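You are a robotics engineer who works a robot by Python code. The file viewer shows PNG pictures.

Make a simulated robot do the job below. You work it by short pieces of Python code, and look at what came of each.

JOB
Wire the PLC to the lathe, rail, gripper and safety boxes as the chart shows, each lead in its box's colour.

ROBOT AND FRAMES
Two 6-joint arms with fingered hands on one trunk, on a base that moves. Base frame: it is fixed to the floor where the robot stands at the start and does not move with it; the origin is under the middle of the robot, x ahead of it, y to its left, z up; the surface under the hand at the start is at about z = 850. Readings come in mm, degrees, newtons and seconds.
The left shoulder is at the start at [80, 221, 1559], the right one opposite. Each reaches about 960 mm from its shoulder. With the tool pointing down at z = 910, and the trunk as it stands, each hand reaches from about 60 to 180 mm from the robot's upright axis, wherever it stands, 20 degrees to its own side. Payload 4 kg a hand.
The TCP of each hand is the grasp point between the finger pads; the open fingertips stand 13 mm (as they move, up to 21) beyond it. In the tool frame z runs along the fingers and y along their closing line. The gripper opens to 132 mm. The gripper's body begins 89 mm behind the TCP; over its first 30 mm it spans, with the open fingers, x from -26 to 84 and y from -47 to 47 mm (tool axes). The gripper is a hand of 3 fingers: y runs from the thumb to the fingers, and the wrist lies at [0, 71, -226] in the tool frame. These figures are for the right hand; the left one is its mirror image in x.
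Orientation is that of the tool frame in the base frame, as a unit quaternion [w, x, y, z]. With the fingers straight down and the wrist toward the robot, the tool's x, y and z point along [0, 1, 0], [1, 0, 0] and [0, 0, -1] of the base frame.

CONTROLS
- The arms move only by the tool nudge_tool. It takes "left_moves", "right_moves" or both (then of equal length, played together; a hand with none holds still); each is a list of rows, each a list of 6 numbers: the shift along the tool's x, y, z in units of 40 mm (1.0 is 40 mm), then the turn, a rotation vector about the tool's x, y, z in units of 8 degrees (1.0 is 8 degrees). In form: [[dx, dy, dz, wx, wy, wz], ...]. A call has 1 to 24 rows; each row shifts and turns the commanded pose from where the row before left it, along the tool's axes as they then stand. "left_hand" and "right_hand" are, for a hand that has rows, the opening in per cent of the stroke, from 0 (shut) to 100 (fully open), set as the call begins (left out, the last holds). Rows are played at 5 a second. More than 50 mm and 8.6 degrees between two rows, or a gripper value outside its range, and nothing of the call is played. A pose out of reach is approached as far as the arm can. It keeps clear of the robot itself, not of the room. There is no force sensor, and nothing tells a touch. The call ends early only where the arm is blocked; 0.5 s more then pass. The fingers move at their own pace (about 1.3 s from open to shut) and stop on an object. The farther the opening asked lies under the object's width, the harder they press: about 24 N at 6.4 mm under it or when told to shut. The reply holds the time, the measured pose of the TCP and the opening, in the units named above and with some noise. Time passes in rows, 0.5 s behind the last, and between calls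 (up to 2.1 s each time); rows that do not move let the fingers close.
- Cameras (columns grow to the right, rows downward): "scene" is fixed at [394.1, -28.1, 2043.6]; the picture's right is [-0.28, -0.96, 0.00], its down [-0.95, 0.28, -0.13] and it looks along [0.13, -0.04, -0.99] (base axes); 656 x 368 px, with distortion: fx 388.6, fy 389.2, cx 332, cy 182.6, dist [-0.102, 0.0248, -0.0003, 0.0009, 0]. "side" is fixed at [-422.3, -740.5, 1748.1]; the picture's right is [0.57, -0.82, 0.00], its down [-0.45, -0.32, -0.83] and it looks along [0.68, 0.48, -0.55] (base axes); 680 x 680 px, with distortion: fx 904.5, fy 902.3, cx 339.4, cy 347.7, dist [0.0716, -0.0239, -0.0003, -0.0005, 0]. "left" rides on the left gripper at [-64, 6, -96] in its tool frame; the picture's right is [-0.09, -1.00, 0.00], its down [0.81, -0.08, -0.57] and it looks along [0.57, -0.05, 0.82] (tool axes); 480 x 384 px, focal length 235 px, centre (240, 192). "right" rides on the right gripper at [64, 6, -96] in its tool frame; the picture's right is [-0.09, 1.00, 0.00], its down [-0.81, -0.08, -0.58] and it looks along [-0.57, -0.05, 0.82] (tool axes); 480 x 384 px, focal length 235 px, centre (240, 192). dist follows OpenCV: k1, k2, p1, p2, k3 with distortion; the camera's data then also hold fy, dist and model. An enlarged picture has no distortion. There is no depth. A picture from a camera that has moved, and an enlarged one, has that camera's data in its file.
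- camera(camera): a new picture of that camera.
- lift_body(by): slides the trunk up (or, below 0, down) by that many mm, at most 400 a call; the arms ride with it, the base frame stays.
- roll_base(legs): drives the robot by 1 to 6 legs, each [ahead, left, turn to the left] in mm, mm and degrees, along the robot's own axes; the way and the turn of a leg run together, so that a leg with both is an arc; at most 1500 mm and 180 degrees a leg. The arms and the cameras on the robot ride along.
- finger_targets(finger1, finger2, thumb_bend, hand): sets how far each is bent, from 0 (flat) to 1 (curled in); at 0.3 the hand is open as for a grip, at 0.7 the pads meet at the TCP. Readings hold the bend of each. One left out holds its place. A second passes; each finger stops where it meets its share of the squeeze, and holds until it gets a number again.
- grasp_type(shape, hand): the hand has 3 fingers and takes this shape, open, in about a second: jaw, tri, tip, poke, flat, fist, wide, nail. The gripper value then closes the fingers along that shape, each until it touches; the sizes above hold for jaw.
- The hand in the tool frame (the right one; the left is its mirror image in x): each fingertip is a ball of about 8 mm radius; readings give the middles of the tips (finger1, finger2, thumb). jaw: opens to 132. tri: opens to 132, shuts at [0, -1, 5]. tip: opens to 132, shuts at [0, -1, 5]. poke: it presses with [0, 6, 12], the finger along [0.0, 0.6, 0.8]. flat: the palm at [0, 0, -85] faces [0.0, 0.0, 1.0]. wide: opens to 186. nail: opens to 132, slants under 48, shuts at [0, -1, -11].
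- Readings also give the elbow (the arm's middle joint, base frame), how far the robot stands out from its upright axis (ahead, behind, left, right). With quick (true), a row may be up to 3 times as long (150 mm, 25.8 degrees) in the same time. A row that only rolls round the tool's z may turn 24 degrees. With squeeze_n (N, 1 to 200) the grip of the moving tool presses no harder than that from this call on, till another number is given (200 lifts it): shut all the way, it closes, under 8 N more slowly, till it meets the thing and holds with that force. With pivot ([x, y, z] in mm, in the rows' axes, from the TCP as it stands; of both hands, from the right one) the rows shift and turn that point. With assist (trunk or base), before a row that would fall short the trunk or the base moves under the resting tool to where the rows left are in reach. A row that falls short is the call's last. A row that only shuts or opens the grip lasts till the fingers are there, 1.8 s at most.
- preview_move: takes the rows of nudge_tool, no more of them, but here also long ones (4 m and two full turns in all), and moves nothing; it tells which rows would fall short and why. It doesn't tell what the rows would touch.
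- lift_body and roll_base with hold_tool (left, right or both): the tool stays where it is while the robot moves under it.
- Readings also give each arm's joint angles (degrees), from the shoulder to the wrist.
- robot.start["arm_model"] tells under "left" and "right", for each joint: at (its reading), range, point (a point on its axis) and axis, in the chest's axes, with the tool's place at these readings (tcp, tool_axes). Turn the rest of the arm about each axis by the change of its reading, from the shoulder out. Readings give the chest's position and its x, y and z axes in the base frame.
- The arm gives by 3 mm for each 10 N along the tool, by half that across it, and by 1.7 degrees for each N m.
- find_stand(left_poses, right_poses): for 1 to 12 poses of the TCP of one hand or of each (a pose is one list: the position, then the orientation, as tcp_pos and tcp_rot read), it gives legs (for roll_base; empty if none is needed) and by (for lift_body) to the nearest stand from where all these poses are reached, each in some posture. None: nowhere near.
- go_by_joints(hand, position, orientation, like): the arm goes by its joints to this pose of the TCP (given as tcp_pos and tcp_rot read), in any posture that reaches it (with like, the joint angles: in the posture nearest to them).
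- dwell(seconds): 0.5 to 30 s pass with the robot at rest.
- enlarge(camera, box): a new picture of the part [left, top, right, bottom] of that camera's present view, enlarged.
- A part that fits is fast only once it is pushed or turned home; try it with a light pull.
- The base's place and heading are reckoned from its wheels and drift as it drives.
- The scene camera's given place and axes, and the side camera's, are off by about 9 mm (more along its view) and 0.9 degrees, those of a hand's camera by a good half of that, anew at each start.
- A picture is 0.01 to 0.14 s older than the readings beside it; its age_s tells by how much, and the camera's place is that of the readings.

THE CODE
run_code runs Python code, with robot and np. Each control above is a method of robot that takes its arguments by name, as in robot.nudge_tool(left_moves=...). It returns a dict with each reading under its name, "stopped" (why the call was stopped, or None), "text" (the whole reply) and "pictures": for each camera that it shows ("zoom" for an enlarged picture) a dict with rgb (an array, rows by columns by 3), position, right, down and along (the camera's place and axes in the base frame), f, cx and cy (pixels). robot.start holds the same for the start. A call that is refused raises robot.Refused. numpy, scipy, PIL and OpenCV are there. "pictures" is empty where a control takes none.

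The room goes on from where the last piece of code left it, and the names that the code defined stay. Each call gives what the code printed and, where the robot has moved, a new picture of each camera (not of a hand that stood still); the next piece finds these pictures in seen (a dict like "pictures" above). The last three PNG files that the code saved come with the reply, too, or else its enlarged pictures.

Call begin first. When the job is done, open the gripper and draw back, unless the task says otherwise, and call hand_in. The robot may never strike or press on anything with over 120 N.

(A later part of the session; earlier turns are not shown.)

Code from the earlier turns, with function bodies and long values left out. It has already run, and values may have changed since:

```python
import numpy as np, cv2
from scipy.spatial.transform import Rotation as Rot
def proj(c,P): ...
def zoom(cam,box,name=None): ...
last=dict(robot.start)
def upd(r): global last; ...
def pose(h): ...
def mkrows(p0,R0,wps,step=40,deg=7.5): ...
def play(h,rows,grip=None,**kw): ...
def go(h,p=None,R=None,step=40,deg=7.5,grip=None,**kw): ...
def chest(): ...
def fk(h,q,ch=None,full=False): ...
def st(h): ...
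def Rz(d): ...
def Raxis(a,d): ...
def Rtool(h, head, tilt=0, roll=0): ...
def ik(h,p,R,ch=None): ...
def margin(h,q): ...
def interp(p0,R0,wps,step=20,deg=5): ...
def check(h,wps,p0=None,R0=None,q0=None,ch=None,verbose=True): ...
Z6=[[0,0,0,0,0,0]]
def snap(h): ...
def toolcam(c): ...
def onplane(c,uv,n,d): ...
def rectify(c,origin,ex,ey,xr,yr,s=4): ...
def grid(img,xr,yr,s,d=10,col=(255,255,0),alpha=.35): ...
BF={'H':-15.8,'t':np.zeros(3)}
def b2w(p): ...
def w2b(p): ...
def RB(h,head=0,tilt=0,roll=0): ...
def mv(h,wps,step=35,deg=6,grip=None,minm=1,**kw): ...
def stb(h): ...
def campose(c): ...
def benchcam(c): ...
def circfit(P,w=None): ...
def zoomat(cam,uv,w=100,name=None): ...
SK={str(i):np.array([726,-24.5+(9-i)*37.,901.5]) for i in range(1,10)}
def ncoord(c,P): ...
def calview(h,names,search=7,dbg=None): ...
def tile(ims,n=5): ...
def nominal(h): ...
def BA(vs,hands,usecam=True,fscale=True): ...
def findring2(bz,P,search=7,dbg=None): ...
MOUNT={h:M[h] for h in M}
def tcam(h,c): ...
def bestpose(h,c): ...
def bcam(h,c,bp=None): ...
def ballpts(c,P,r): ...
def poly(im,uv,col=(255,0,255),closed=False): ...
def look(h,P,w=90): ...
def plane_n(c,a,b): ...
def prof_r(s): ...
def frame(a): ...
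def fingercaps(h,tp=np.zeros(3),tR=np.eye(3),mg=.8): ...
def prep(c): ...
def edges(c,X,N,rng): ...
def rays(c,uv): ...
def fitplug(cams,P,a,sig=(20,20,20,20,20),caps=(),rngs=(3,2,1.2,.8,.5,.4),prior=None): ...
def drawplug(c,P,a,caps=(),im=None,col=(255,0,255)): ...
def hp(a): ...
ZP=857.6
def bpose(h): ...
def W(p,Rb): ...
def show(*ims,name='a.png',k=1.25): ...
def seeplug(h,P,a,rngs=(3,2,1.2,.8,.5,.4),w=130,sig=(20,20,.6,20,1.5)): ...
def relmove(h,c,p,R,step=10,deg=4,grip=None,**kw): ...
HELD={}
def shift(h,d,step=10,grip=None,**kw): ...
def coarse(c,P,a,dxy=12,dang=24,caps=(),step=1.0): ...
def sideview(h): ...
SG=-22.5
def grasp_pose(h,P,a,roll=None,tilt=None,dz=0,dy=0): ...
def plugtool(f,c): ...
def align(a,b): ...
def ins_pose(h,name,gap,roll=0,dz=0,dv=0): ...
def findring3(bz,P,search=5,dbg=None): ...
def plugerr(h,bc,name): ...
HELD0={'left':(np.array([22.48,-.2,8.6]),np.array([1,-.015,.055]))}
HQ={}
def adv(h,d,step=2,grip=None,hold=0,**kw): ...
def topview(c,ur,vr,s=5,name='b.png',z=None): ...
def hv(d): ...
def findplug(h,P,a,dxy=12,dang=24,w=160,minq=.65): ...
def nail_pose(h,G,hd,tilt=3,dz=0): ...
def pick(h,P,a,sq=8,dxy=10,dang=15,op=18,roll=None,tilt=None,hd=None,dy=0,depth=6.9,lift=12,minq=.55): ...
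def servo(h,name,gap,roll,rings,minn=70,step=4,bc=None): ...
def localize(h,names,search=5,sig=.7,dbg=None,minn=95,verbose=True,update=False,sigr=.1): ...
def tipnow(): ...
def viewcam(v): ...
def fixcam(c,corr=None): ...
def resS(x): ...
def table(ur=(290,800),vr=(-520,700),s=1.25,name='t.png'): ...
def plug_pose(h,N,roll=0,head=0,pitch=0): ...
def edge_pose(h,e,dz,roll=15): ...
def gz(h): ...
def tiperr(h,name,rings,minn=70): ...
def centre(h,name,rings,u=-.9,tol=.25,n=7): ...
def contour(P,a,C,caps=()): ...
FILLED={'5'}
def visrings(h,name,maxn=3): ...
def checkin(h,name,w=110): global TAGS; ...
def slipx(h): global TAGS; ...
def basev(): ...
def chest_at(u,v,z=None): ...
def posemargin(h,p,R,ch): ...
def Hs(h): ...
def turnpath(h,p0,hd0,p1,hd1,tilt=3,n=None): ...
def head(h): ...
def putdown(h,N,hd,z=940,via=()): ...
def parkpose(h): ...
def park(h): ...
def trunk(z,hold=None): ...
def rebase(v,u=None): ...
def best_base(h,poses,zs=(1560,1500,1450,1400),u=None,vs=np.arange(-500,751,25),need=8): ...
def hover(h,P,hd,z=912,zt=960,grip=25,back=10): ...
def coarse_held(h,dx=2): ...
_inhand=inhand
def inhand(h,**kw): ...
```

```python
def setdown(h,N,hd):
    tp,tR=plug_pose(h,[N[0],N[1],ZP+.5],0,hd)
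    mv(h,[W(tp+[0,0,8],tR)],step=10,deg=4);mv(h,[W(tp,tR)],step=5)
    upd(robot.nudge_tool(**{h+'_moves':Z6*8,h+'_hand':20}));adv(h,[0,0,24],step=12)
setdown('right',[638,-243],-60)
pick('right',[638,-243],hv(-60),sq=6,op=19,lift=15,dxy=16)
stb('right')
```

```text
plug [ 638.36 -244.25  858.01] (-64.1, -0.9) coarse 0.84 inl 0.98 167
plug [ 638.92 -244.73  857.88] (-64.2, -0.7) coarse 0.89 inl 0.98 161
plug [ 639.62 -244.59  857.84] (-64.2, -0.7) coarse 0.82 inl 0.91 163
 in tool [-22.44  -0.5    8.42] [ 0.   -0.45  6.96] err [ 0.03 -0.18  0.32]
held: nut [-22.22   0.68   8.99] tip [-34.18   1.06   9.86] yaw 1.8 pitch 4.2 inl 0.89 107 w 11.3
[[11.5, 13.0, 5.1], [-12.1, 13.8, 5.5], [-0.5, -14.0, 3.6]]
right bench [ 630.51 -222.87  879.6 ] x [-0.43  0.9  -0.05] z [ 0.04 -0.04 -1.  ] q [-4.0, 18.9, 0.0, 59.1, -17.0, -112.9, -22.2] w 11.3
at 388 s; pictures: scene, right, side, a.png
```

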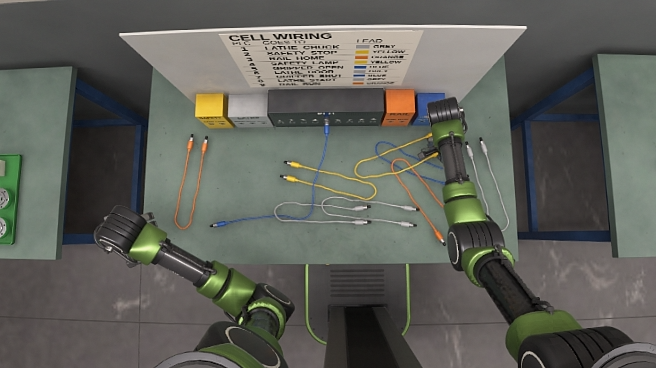

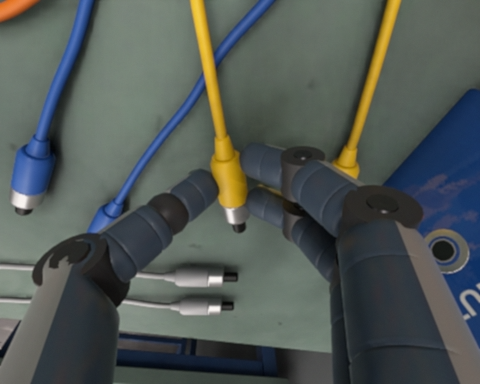

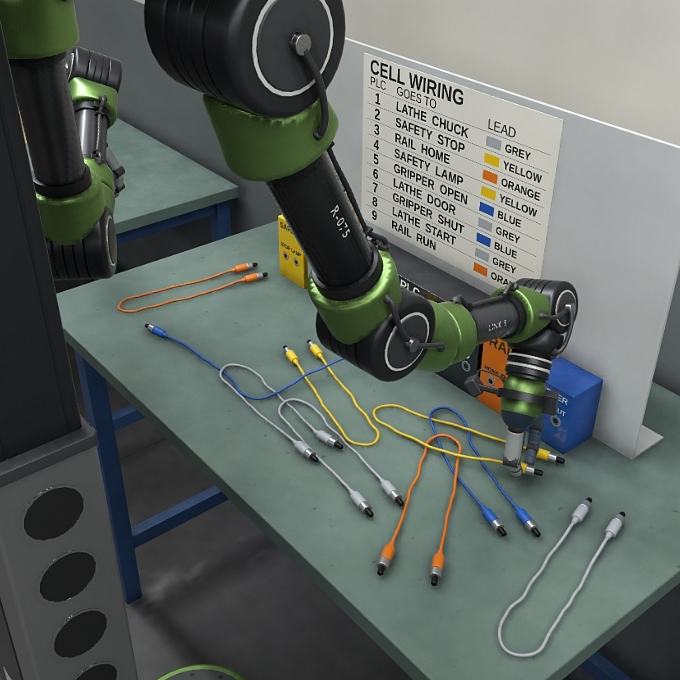

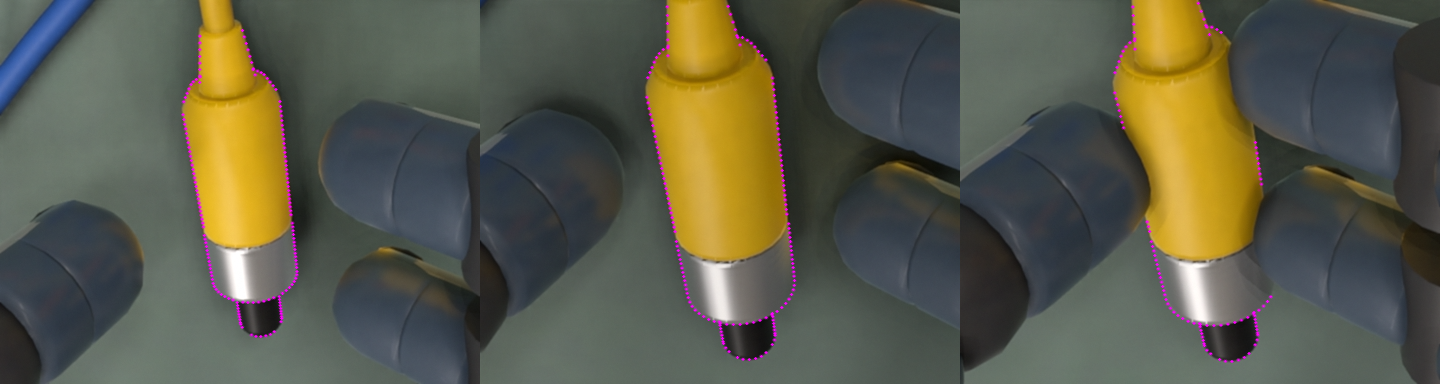

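```python
def reseat(h,e,roll=13,via=None,sq=22):
    p,R=bpose(h);h0=head(h);ep,eR=edge_pose(h,e,14,roll);best=(-999,)
    for lift in(60,25,5):
        p1=np.array([min(p[0],655),p[1],p[2]+(lift if p[2]<930 else 0)]);wp=[W(p1,Rtool(h,h0,3))];hh=h0
        for q,hq in (via or []): wp+=turnpath(h,p1,hh,q,hq);p1,hh=np.array(q,float),hq
        if abs(hh)>12:
            q=np.array([min(p1[0]*.5+325,650),p1[1]*.6+ep[1]*.4,max(p1[2],935)]);wp+=turnpath(h,p1,hh,q,np.clip(hh,-10,10))
        wp+=[W([660,ep[1],ep[2]+6],eR),W(ep+[0,0,4],eR),W(ep,eR)]
        m,_=check(h,wp,verbose=False)
        if m>best[0]: best=(m,wp)
        if m>3: break
    mv(h,best[1],step=22,deg=5)
    im=inhand(h);c=bcam(h,snap(h))
    if last[h+'_grip_width']<5: show(im);raise Exception('lost the plug')
    relmove(h,c,*edge_pose(h,e,1,roll),step=5);tot=0
    upd(robot.nudge_tool(**{h+'_moves':[[0,0,1.25/40,0,0,0]]*4},squeeze_n=4));tot=5
    for i in range(7):
        im=inhand(h,sx=.25,dwell=False,verbose=False);print('  push',tot,'gz',round(gz(h),2),'q',round(HQ[h],2),'w',last[h+'_grip_width'])
        if gz(h)<4.0 or tot>=11: break
        upd(robot.nudge_tool(**{h+'_moves':[[0,0,1/40,0,0,0]]}));tot+=1
    upd(robot.nudge_tool(**{h+'_moves':[[0,0,-(tot+1)/3/40,0,0,0]]*3}))
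    upd(robot.nudge_tool(**{h+'_moves':Z6*3},squeeze_n=sq));HELD0[h]=HELD[h]
    im2=inhand(h,sx=.25,first=True);print('  gz',round(gz(h),2),last[h+'_fingertips']);show(im,im2,name='r.png',k=1)
    if not 1.5<gz(h)<5.2: raise Exception('seat depth')
    p,R=bpose(h);mv(h,[W(p+[0,0,10],R),W(p+[-75,0,10],R)],step=20)
reseat('right','RAILR');stb('right')
```

```text
held: nut [-22.22   0.38   8.46] tip [-34.2    0.62   9.1 ] yaw 1.1 pitch 3.1 inl 0.93 104 w 11.4
  push 5 gz 6.49 q 0.93 w 11.9
  push 6 gz 6.19 q 0.92 w 11.9
  push 7 gz 6.15 q 0.92 w 11.9
  push 8 gz 5.01 q 0.92 w 11.3
  push 9 gz 4.88 q 0.91 w 11.3
  push 10 gz 4.25 q 0.92 w 11.4
  push 11 gz 4.13 q 0.92 w 11.6
held: nut [-22.02   0.31   5.78] tip [-33.99   0.48   6.59] yaw 0.8 pitch 3.9 inl 0.94 101 w 11.0
  gz 4.28 [[12.0, 11.5, 5.2], [-11.7, 13.0, 5.2], [-1.1, -13.1, 3.2]]
right bench [ 657.93 -131.29 1020.6 ] x [-1.    0.03 -0.05] z [ 0.05  0.22 -0.97] q [-13.0, 12.7, 0.0, 92.8, -28.1, -108.1, -82.7] w 11.0
at 403 s; pictures: scene, right, side, r.png
```

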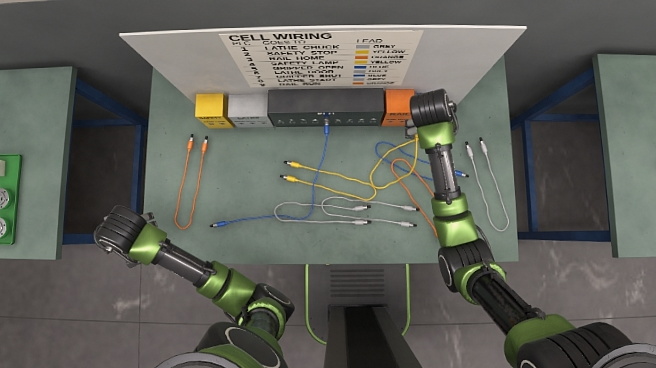

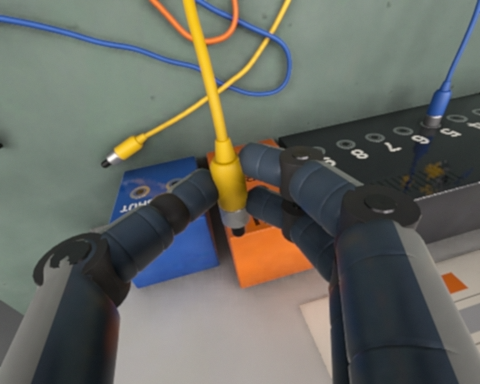

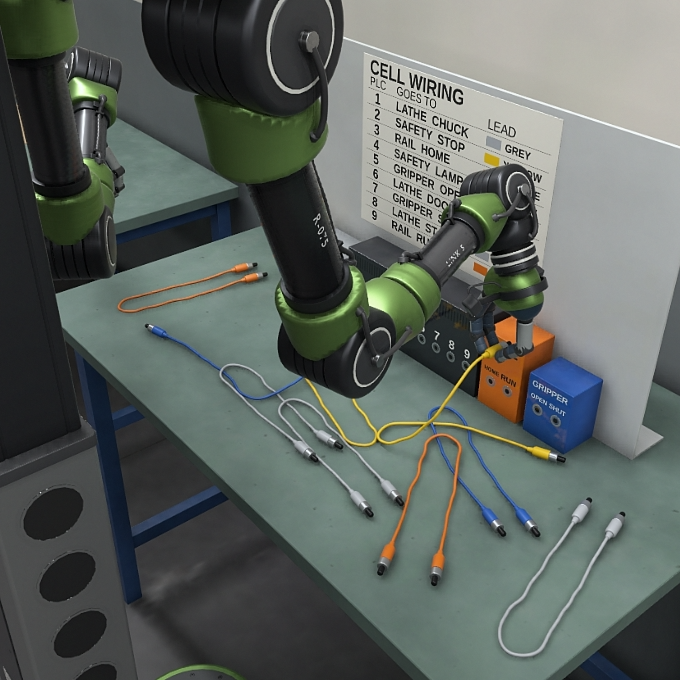

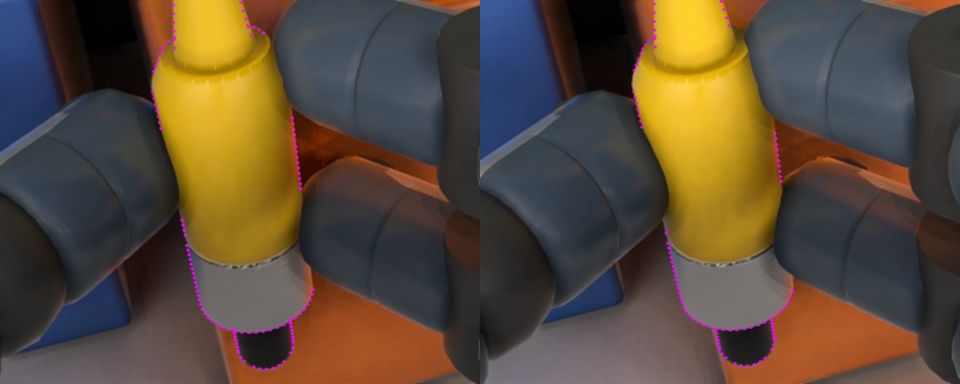

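```python
mv('right',[W([560,-130,1070],Rtool('right',15,3)),W([490,-130,1070],Rtool('right',30,3))],step=20,deg=5)
rebase(0);trunk(1495);rebase(430)
stb('right');table()
```

```text
base [  52.86    0.57 1559.  ] [46.0, -13.9, -15.7]
base [  52.38  419.38 1497.5 ] [165.9, 393.6, -15.5]
right bench [ 422.4   288.62 1003.  ] x [-0.87 -0.5  -0.05] z [ 0.04  0.03 -1.  ] q [-30.1, -12.3, 0.0, 126.7, -42.1, -106.8, -103.8] w 11.0
at 413 s; pictures: scene, right, left, side, t.png
```

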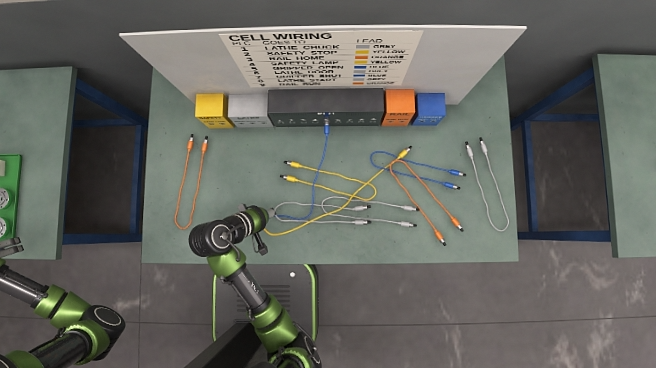

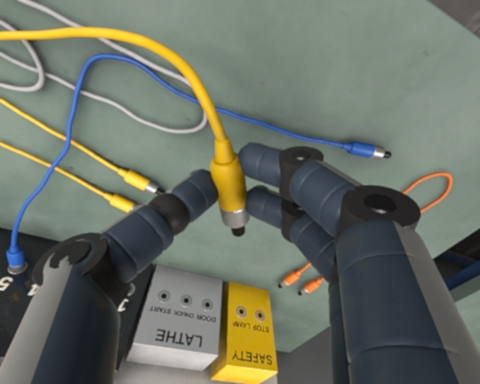

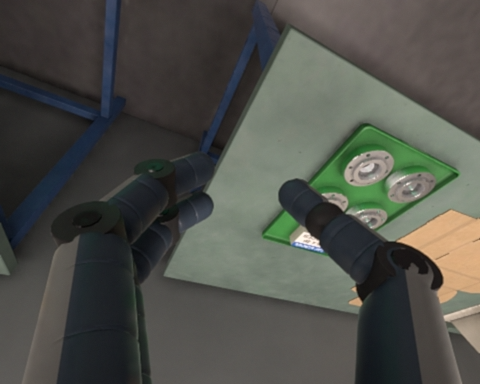

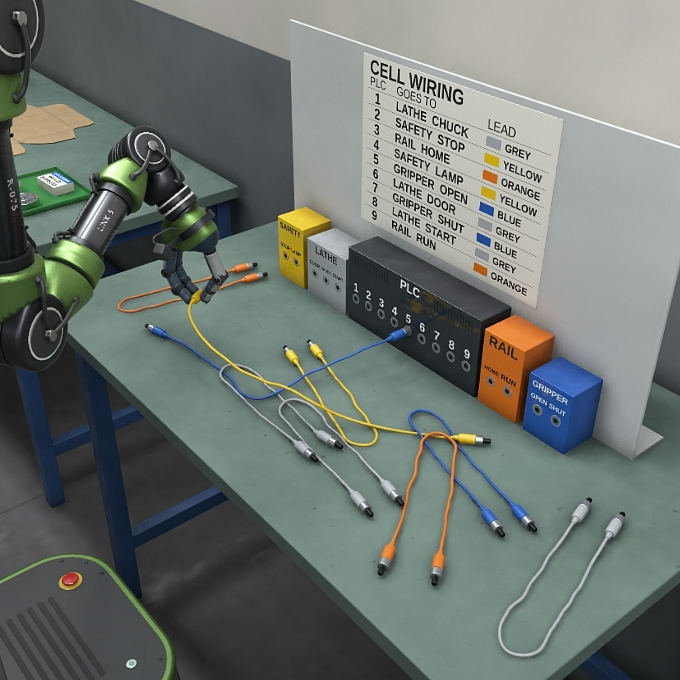

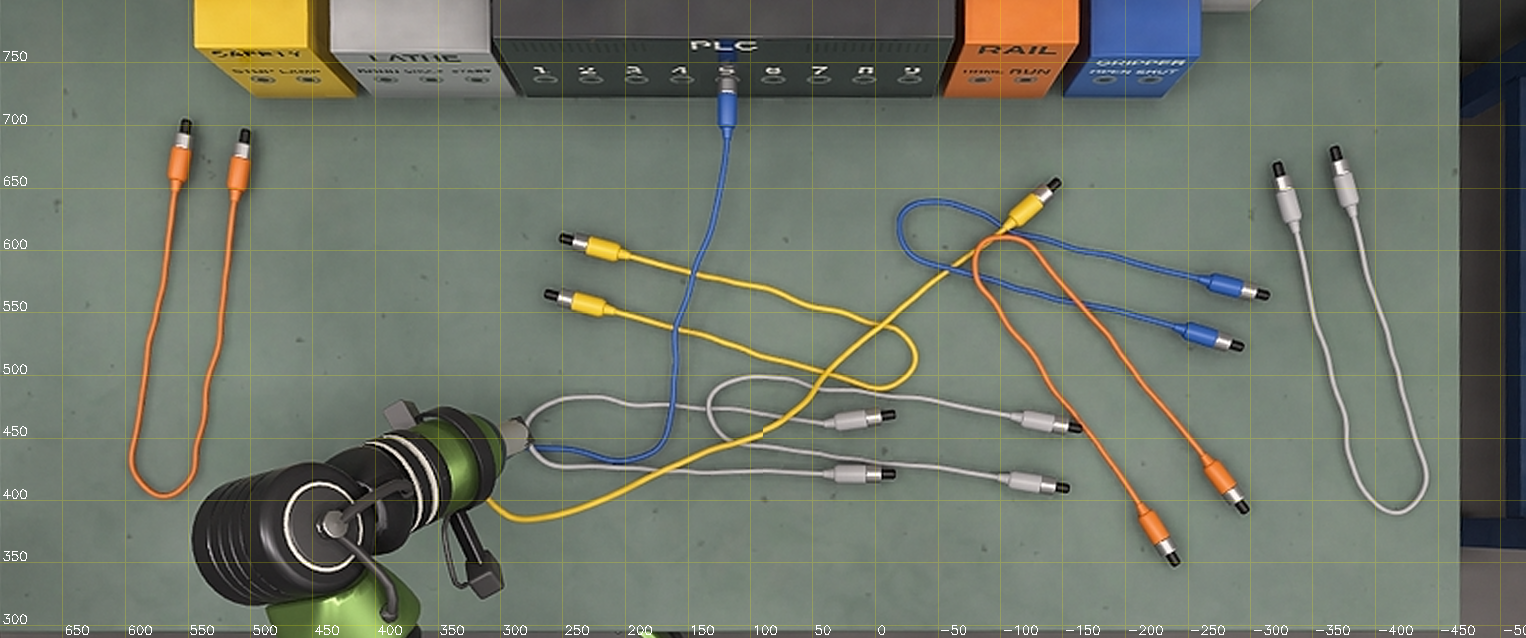

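```python
mv('right',[W([540,290,990],Rtool('right',30,3))],step=20)
rebase(610)
mv('right',[W([550,545,980],Rtool('right',30,3))],step=12)
upd(robot.dwell(seconds=1));stb('right');table()
```

```text
base [  52.25  606.47 1496.4 ] [212.8, 569.7, -15.1]
right bench [550.4  543.92 980.5 ] x [-0.87 -0.5  -0.05] z [ 0.04  0.02 -1.  ] q [-29.5, 8.6, 0.0, 100.2, -41.1, -102.0, -100.3] w 10.9
at 420 s; pictures: scene, right, left, side, t.png
```

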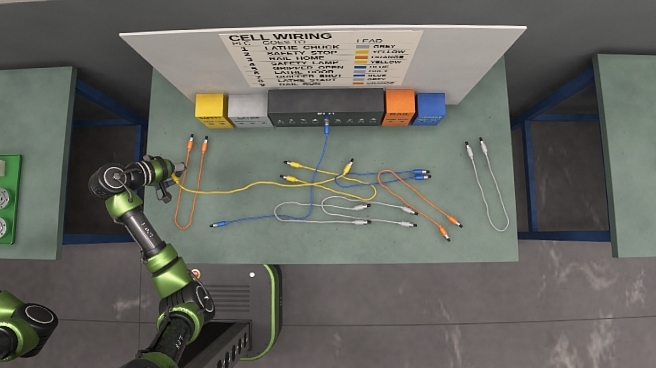

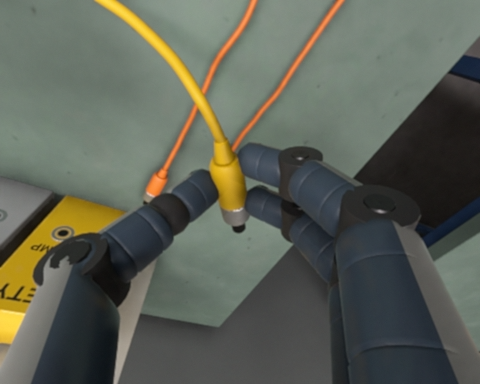

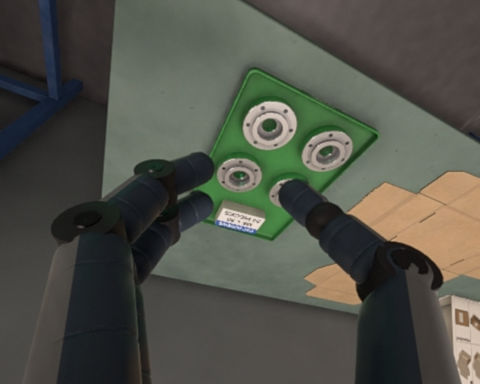

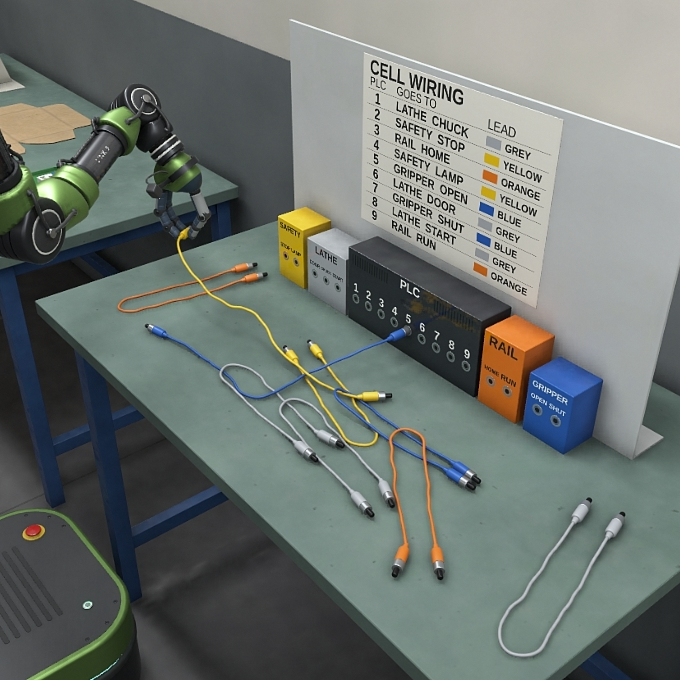

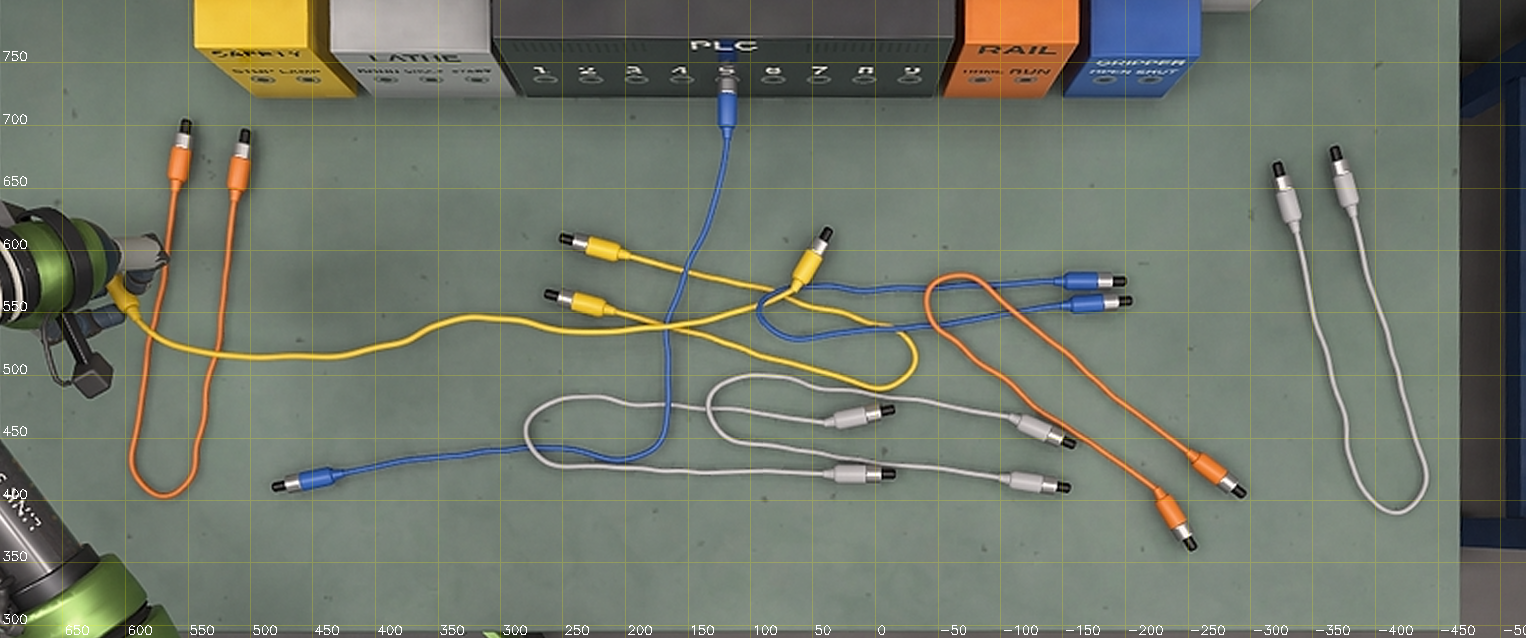

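```python
def refix(h,names=None,name=None):
    upd(robot.dwell(seconds=.5))
    bc,d=localize(h,names or visrings(h,name,4),search=12,sig=5,sigr=.35)
    if d is None: raise Exception('no rings')
    c=snap(h);p,R=bestpose(h,c);Rb=bc['tR'];dH=np.degrees(Rot.from_matrix(R@Rb.T).as_rotvec()[2])
    BF['H']=float(dH);t=p-Rz(dH)@bc['tp'];BF['t']=np.array([t[0],t[1],0]);BF['moved']=False;print('  frame',round(dH,2),t)
def approach(h,name,roll=0,via=None,gap=60,z=935):
    p,R=bpose(h);h0=head(h);ip,iR=ins_pose(h,name,gap,roll);p1=np.array([min(p[0],660),p[1],max(p[2],z)]);wp=[W(p1,R)] if np.linalg.norm(p1-p)>3 else []
    for q,hq in (via or []): wp+=turnpath(h,p1,h0,q,hq);p1,h0=np.array(q,float),hq
    wp+=[W([ip[0],ip[1],max(z,min(p1[2],960))],iR),W(ip+[0,0,12],iR)]
    mv(h,wp,step=22,deg=5)
    im=inhand(h,sx=.3,first=True);print('  gz',round(gz(h),2))
    if last[h+'_grip_width']<5: show(im);raise Exception('lost the plug')
    if BF.get('moved'): refix(h,name=name)
    return im
im=approach('right','LAMP');show(im)
```

```text
held: nut [-21.87   0.28   8.18] tip [-33.75   0.57   9.87] yaw 1.4 pitch 8.1 inl 0.85 101 w 10.9
  gz 5.06
rings {'STOP': (9.33, 158), 'DOOR': (9.23, 156), 'LAMP': (9.31, 158)} d [-2.87  7.41  1.   -0.08 -0.   -0.11] chi 0.85
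  frame -15.75 [ 1.23 -9.32 -1.  ]
at 424 s; pictures: scene, right, side, a.png
```

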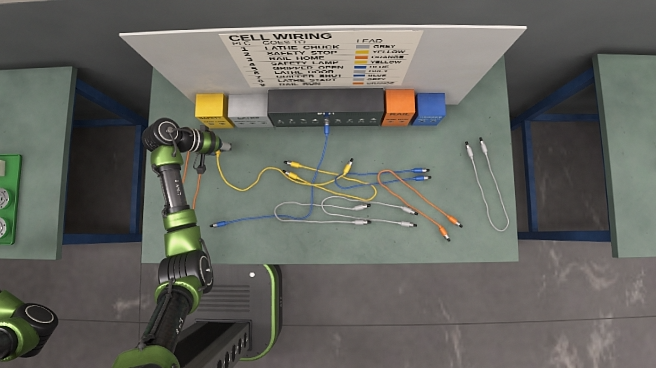

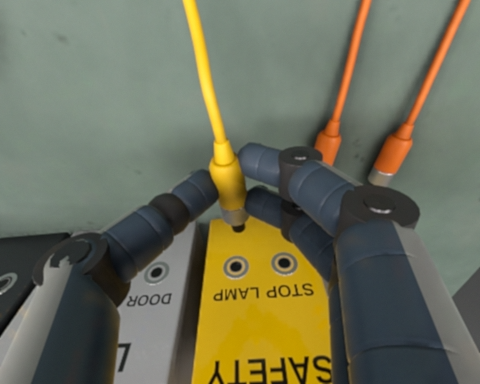

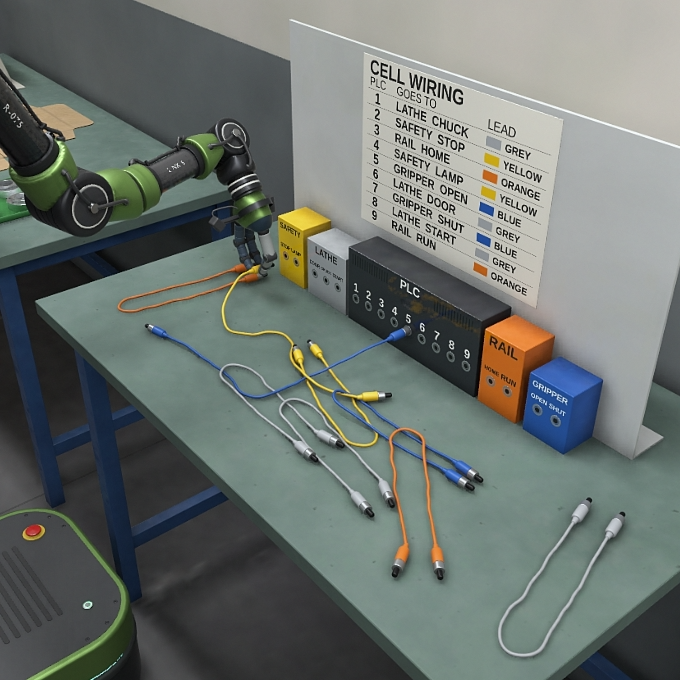

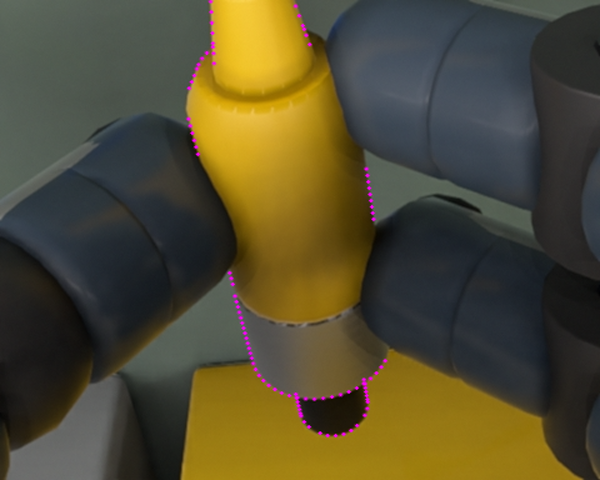

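```python
for i in range(3):
    im=inhand('right',sx=.3,first=True);print(last['clock'],round(gz('right'),2),last['right_fingertips']);upd(robot.dwell(seconds=1))
show(im)
```

```text
held: nut [-21.92   0.28   8.22] tip [-33.8    0.57   9.9 ] yaw 1.4 pitch 8.0 inl 0.86 101 w 10.9
424.6 5.13 [[12.0, 11.5, 5.2], [-11.7, 13.0, 5.2], [0.1, -13.4, 4.4]]
held: nut [-21.95   0.27   8.26] tip [-33.83   0.57   9.93] yaw 1.4 pitch 8.0 inl 0.85 99 w 10.9
426.1 5.15 [[12.0, 11.5, 5.2], [-11.7, 13.0, 5.2], [0.1, -13.4, 4.4]]
held: nut [-21.96   0.27   8.27] tip [-33.84   0.57   9.95] yaw 1.4 pitch 8.0 inl 0.86 99 w 10.9
427.6 5.17 [[12.0, 11.5, 5.2], [-11.7, 13.0, 5.2], [0.1, -13.4, 4.4]]
at 429 s; pictures: scene, side, a.png
```

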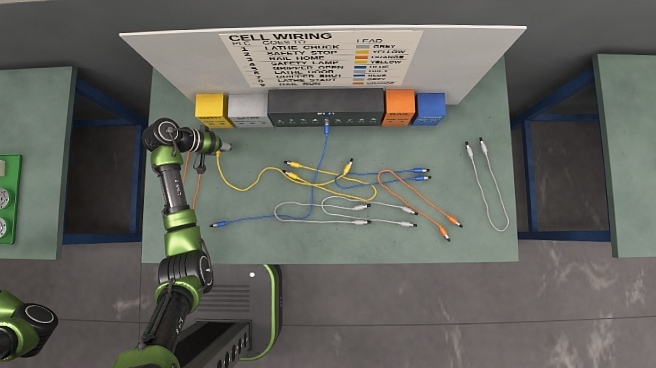

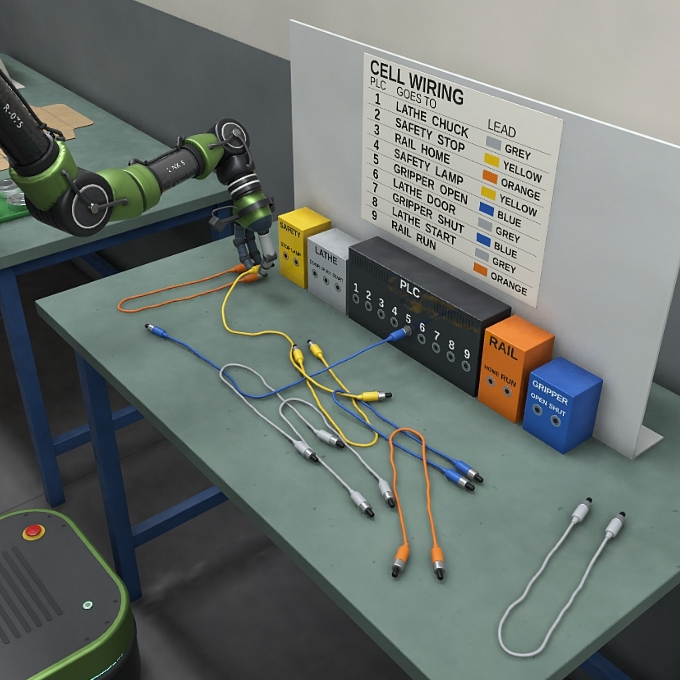

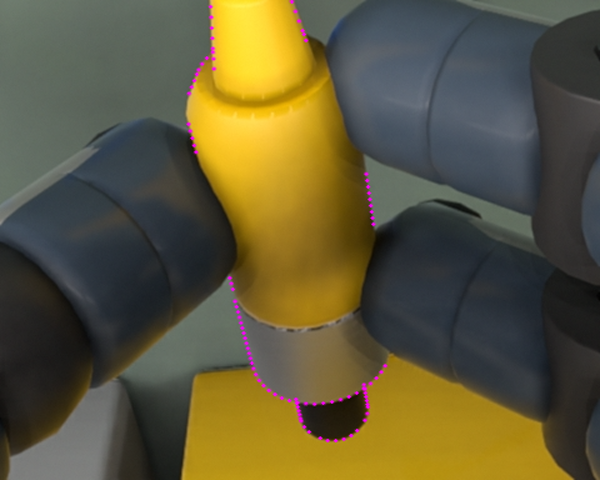

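```python
def enter(h,name,roll=0):
    ip,iR=ins_pose(h,name,28,roll);mv(h,[W(ip,iR)],step=12,deg=4)
    im=inhand(h,sx=.15,w=130);q=HQ[h]
    if last[h+'_grip_width']<5 or q<.6: show(im);raise Exception('held fit poor')
    bc,d=localize(h,visrings(h,name),minn=70);plugerr(h,bc,name)
    if d is None: show(im);raise Exception('no rings')
    relmove(h,bc,*ins_pose(h,name,15.5,roll),step=4);upd(robot.dwell(seconds=.5))
    rings=visrings(h,name);print('  rings',rings)
    for bias in(0.15,.7,-.5,1.2):
        for i in range(6):
            T,bc=tiperr(h,name,rings);E=T-[-1.3,0,bias]
            if np.hypot(E[1],E[2])<.33 and abs(E[0])<.8: break
            adv(h,[-E[0]*(.9 if abs(E[0])>.4 else 0),-E[1]*.85,-E[2]*.85],step=2)
        print('  centred',T,'n',i,'rings',bc['nr']);cmd=T[0]
        for i in range(2):
            d=2.8 if i==0 else 1.5
            adv(h,[d,-T[1]*.4,(bias-T[2])*.4],step=1.5);cmd+=d;T,bc=tiperr(h,name,rings);print('  cmd',round(cmd,1),'tip',T)
        if T[0]>1.5: return cmd,T,rings,im
        adv(h,[-1.5-cmd,0,0],step=2)
    raise Exception('no entry')
def pushhome(h,name,cmd,T,rings,maxcmd=19):
    def meas():
        bc,d=localize(h,rings,minn=60,verbose=False);P,a=HELD[h]
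        return bc['tp']+bc['tR']@(P+12*a)-SK[name],(bc.get('nr') or 0)
    while cmd<maxcmd-.1:
        d=min(3 if cmd<9 else 2,maxcmd-cmd);k=.5 if cmd<9 else .25
        adv(h,[d,float(np.clip(-T[1]*k,-.4,.4)),float(np.clip((.2-T[2])*k,-.4,.4))],step=1.5);cmd+=d;T,n=meas();print('  cmd',round(cmd,1),'tip',T,n)
        if last[h+'_grip_width']<7: raise Exception('grip lost')
        if cmd>=16 and T[0]>11.7 and n: break
    s,q=slipx(h);print('  slip',round(s,2),'q',round(q,2));im=zoomat(h,(240,205),100)['rgb']
    return cmd,T,im
def pulltest(h,name,cmd,rings):
    P,a=HELD[h];out=[]
    for to in(10,15,11.5):
        adv(h,[to-cmd,0,0],step=2);cmd=to
        if to==10:
            bc,d=localize(h,rings,minn=60,verbose=False);print('  pull: tip',bc['tp']+bc['tR']@(P+12*a)-SK[name],bc.get('nr'));im=zoomat(h,(240,205),100)['rgb']
    return im
def release(h,name,op=14.5):
    upd(robot.nudge_tool(**{h+'_moves':Z6*3,h+'_hand':op}));FILLED.add(name)
    p,R=bpose(h);p1=p+[-3,0,0];p2=p1-R[:,2]*16+[-2,0,0];p3=p2+[-12,0,18]
    play(h,mkrows(p,R,[(p1,R),(p2,R),(p3,R)],6));upd(robot.nudge_tool(**{h+'_moves':Z6*2,h+'_hand':45}))
    return checkin(h,name)
cmd,T,rings,im0=enter('right','LAMP');cmd,T,im1=pushhome('right','LAMP',cmd,T,rings);show(im0,im1)
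```

```text
held: nut [-21.94   0.26   8.37] tip [-33.82   0.56  10.07] yaw 1.4 pitch 8.2 inl 0.97 100 w 10.9
rings {'LAMP': (9.51, 151)} d [ 0.02 -0.31 -0.4  -0.    0.01 -0.01] chi 0.26
nut-socket [-27.26  -0.87   1.05] tip-socket [-15.26  -0.94   1.04] axis (-0.3, -0.0)
  rings ['LAMP']
  centred [-0.64 -0.05  0.11] n 4 rings 1
  cmd 2.2 tip [1.17 0.06 0.7 ]
  cmd 3.7 tip [ 2.96 -0.06  0.4 ]
  cmd 6.7 tip [4.99 0.26 0.66] 1
  cmd 9.7 tip [6.   0.26 0.19] 1
  cmd 11.7 tip [ 6.83  0.39 -0.32] 1
  cmd 13.7 tip [8.22 0.29 0.07] 1
no rings
  cmd 15.7 tip [11.16  0.47  0.23] 0
no rings
  cmd 17.7 tip [12.2   0.71 -0.25] 0
no rings
  cmd 19.0 tip [12.31  0.65 -0.24] 0
  slip -0.64 q 0.83
at 442 s; pictures: scene, right, side, a.png
```

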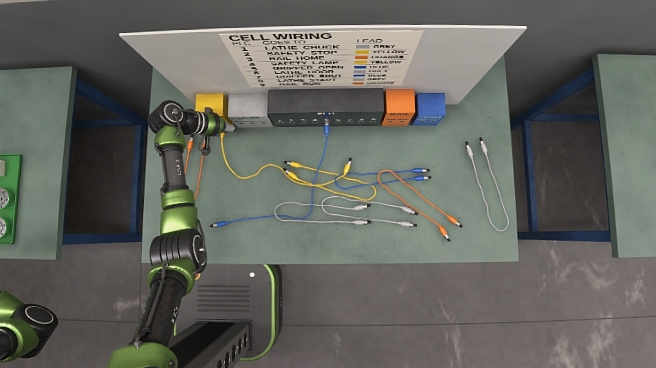

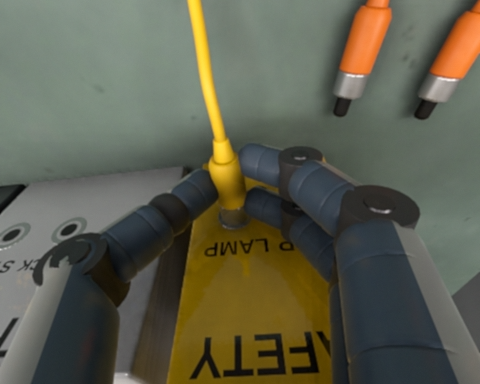

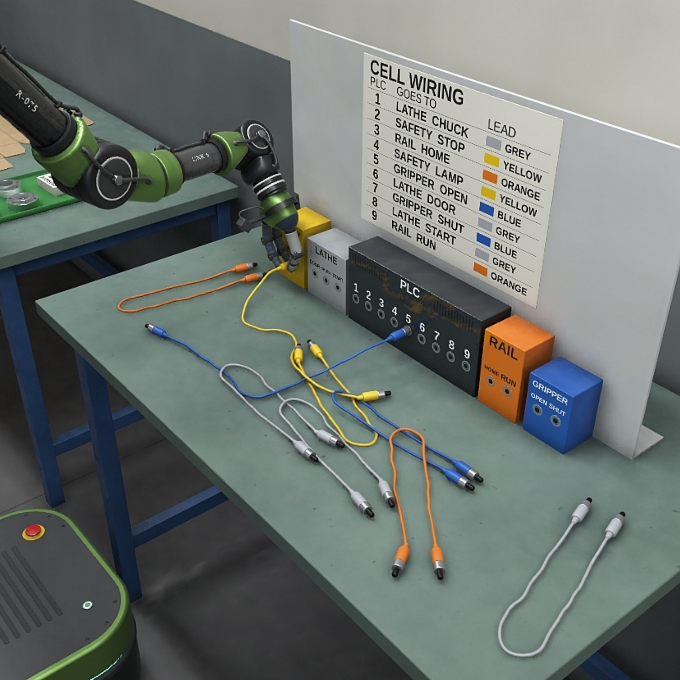

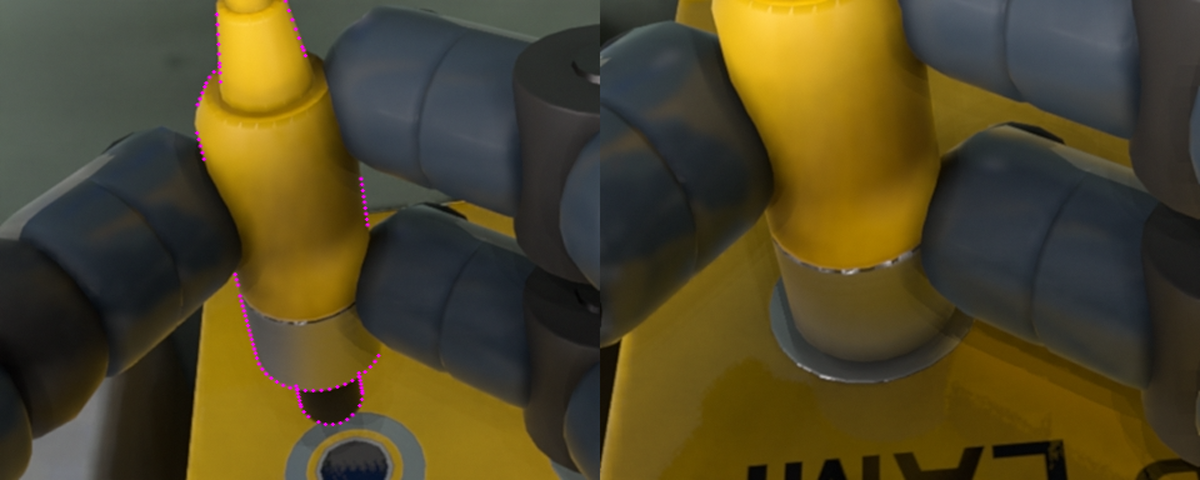

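```python
imp=pulltest('right','LAMP',cmd,['CHUCK','START']);a,b=release('right','LAMP');show(imp,a,b,k=1)
mv('right',[W([600,480,990],Rtool('right',0,3))]);table()
```

```text
pull: tip [11.28  0.56  1.05] 1
no rings
LAMP CHECK nut-socket [0.15 0.78 0.07] axis (0.3, 0.1) inl 0.89 137 rings None
at 451 s; pictures: scene, right, side, a.png, t.png
```

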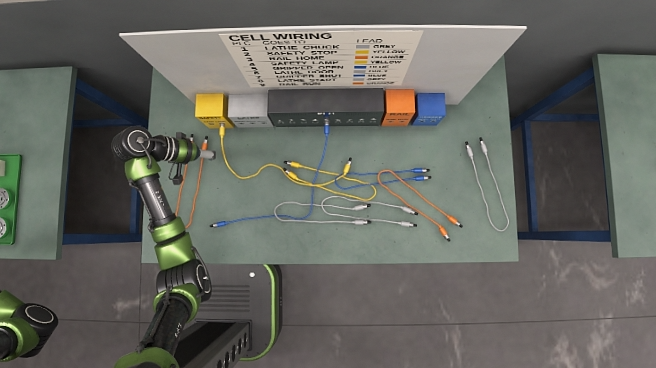

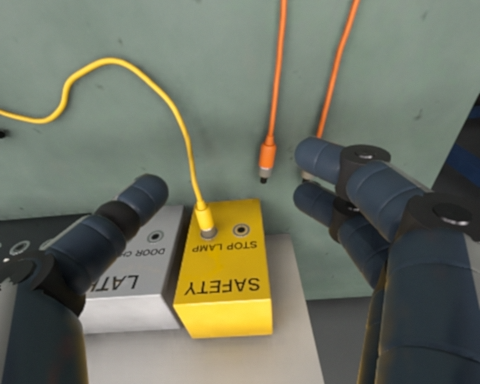

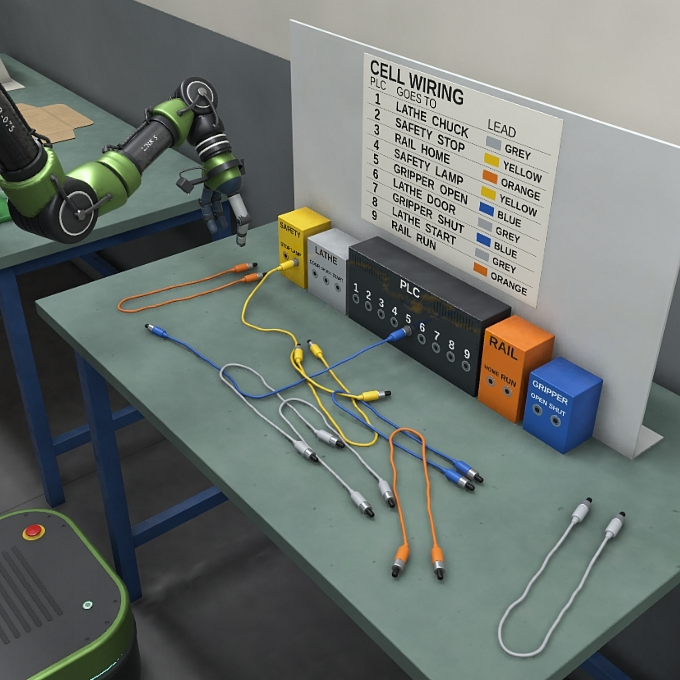

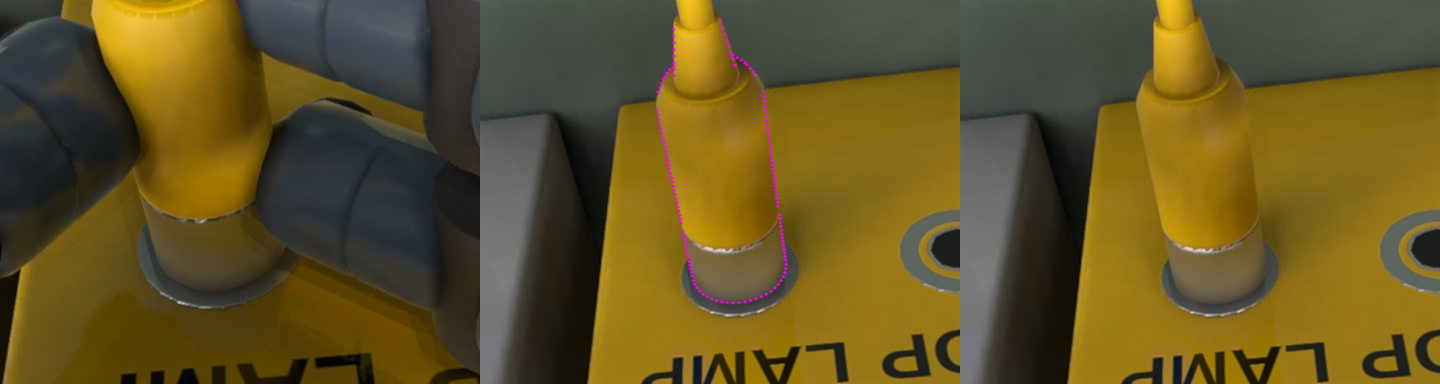

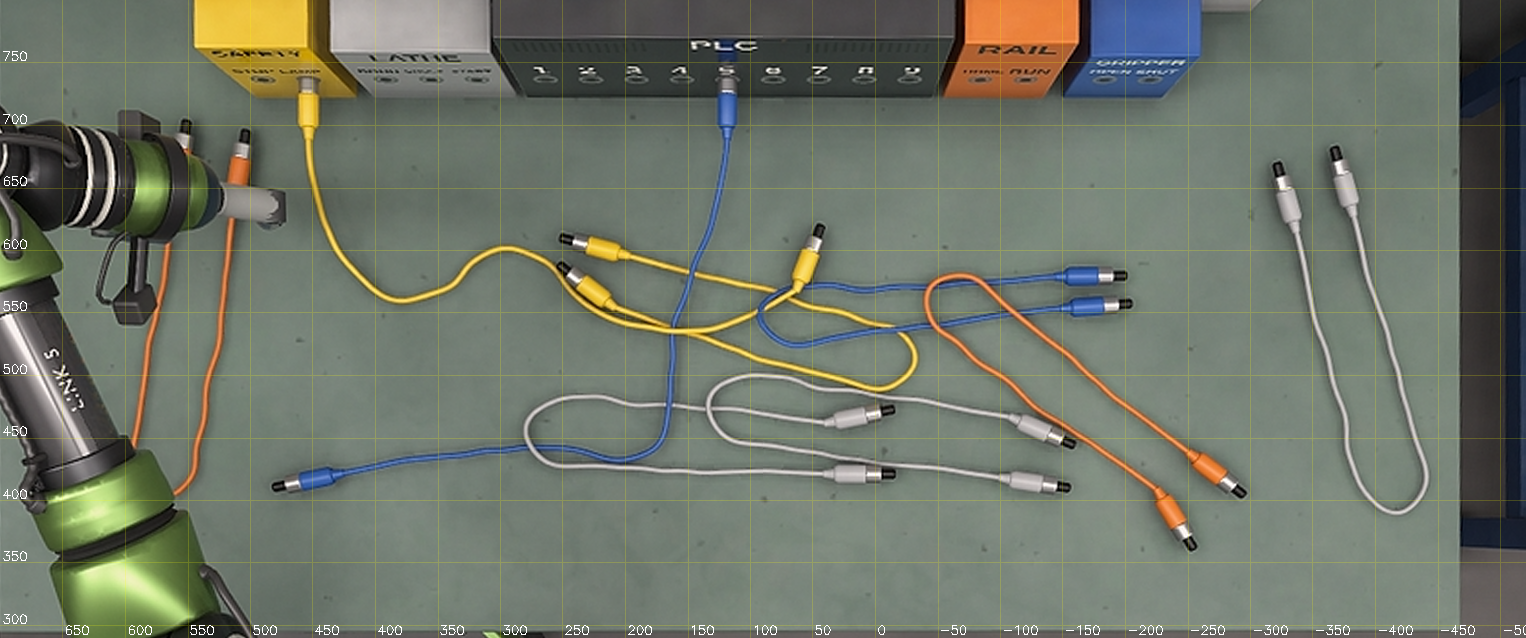

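```python
park('right');rebase(200)
zoom('scene',[300,145,400,205],'a.png');zoom('side',[300,360,420,480],'b.png');zoom('scene',[260,190,350,235],'c.png');
```

```text
base [  48.61  212.91 1495.8 ] [101.3, 181.4, -15.6]
at 458 s; pictures: scene, right, left, side, a.png, b.png, c.png
```

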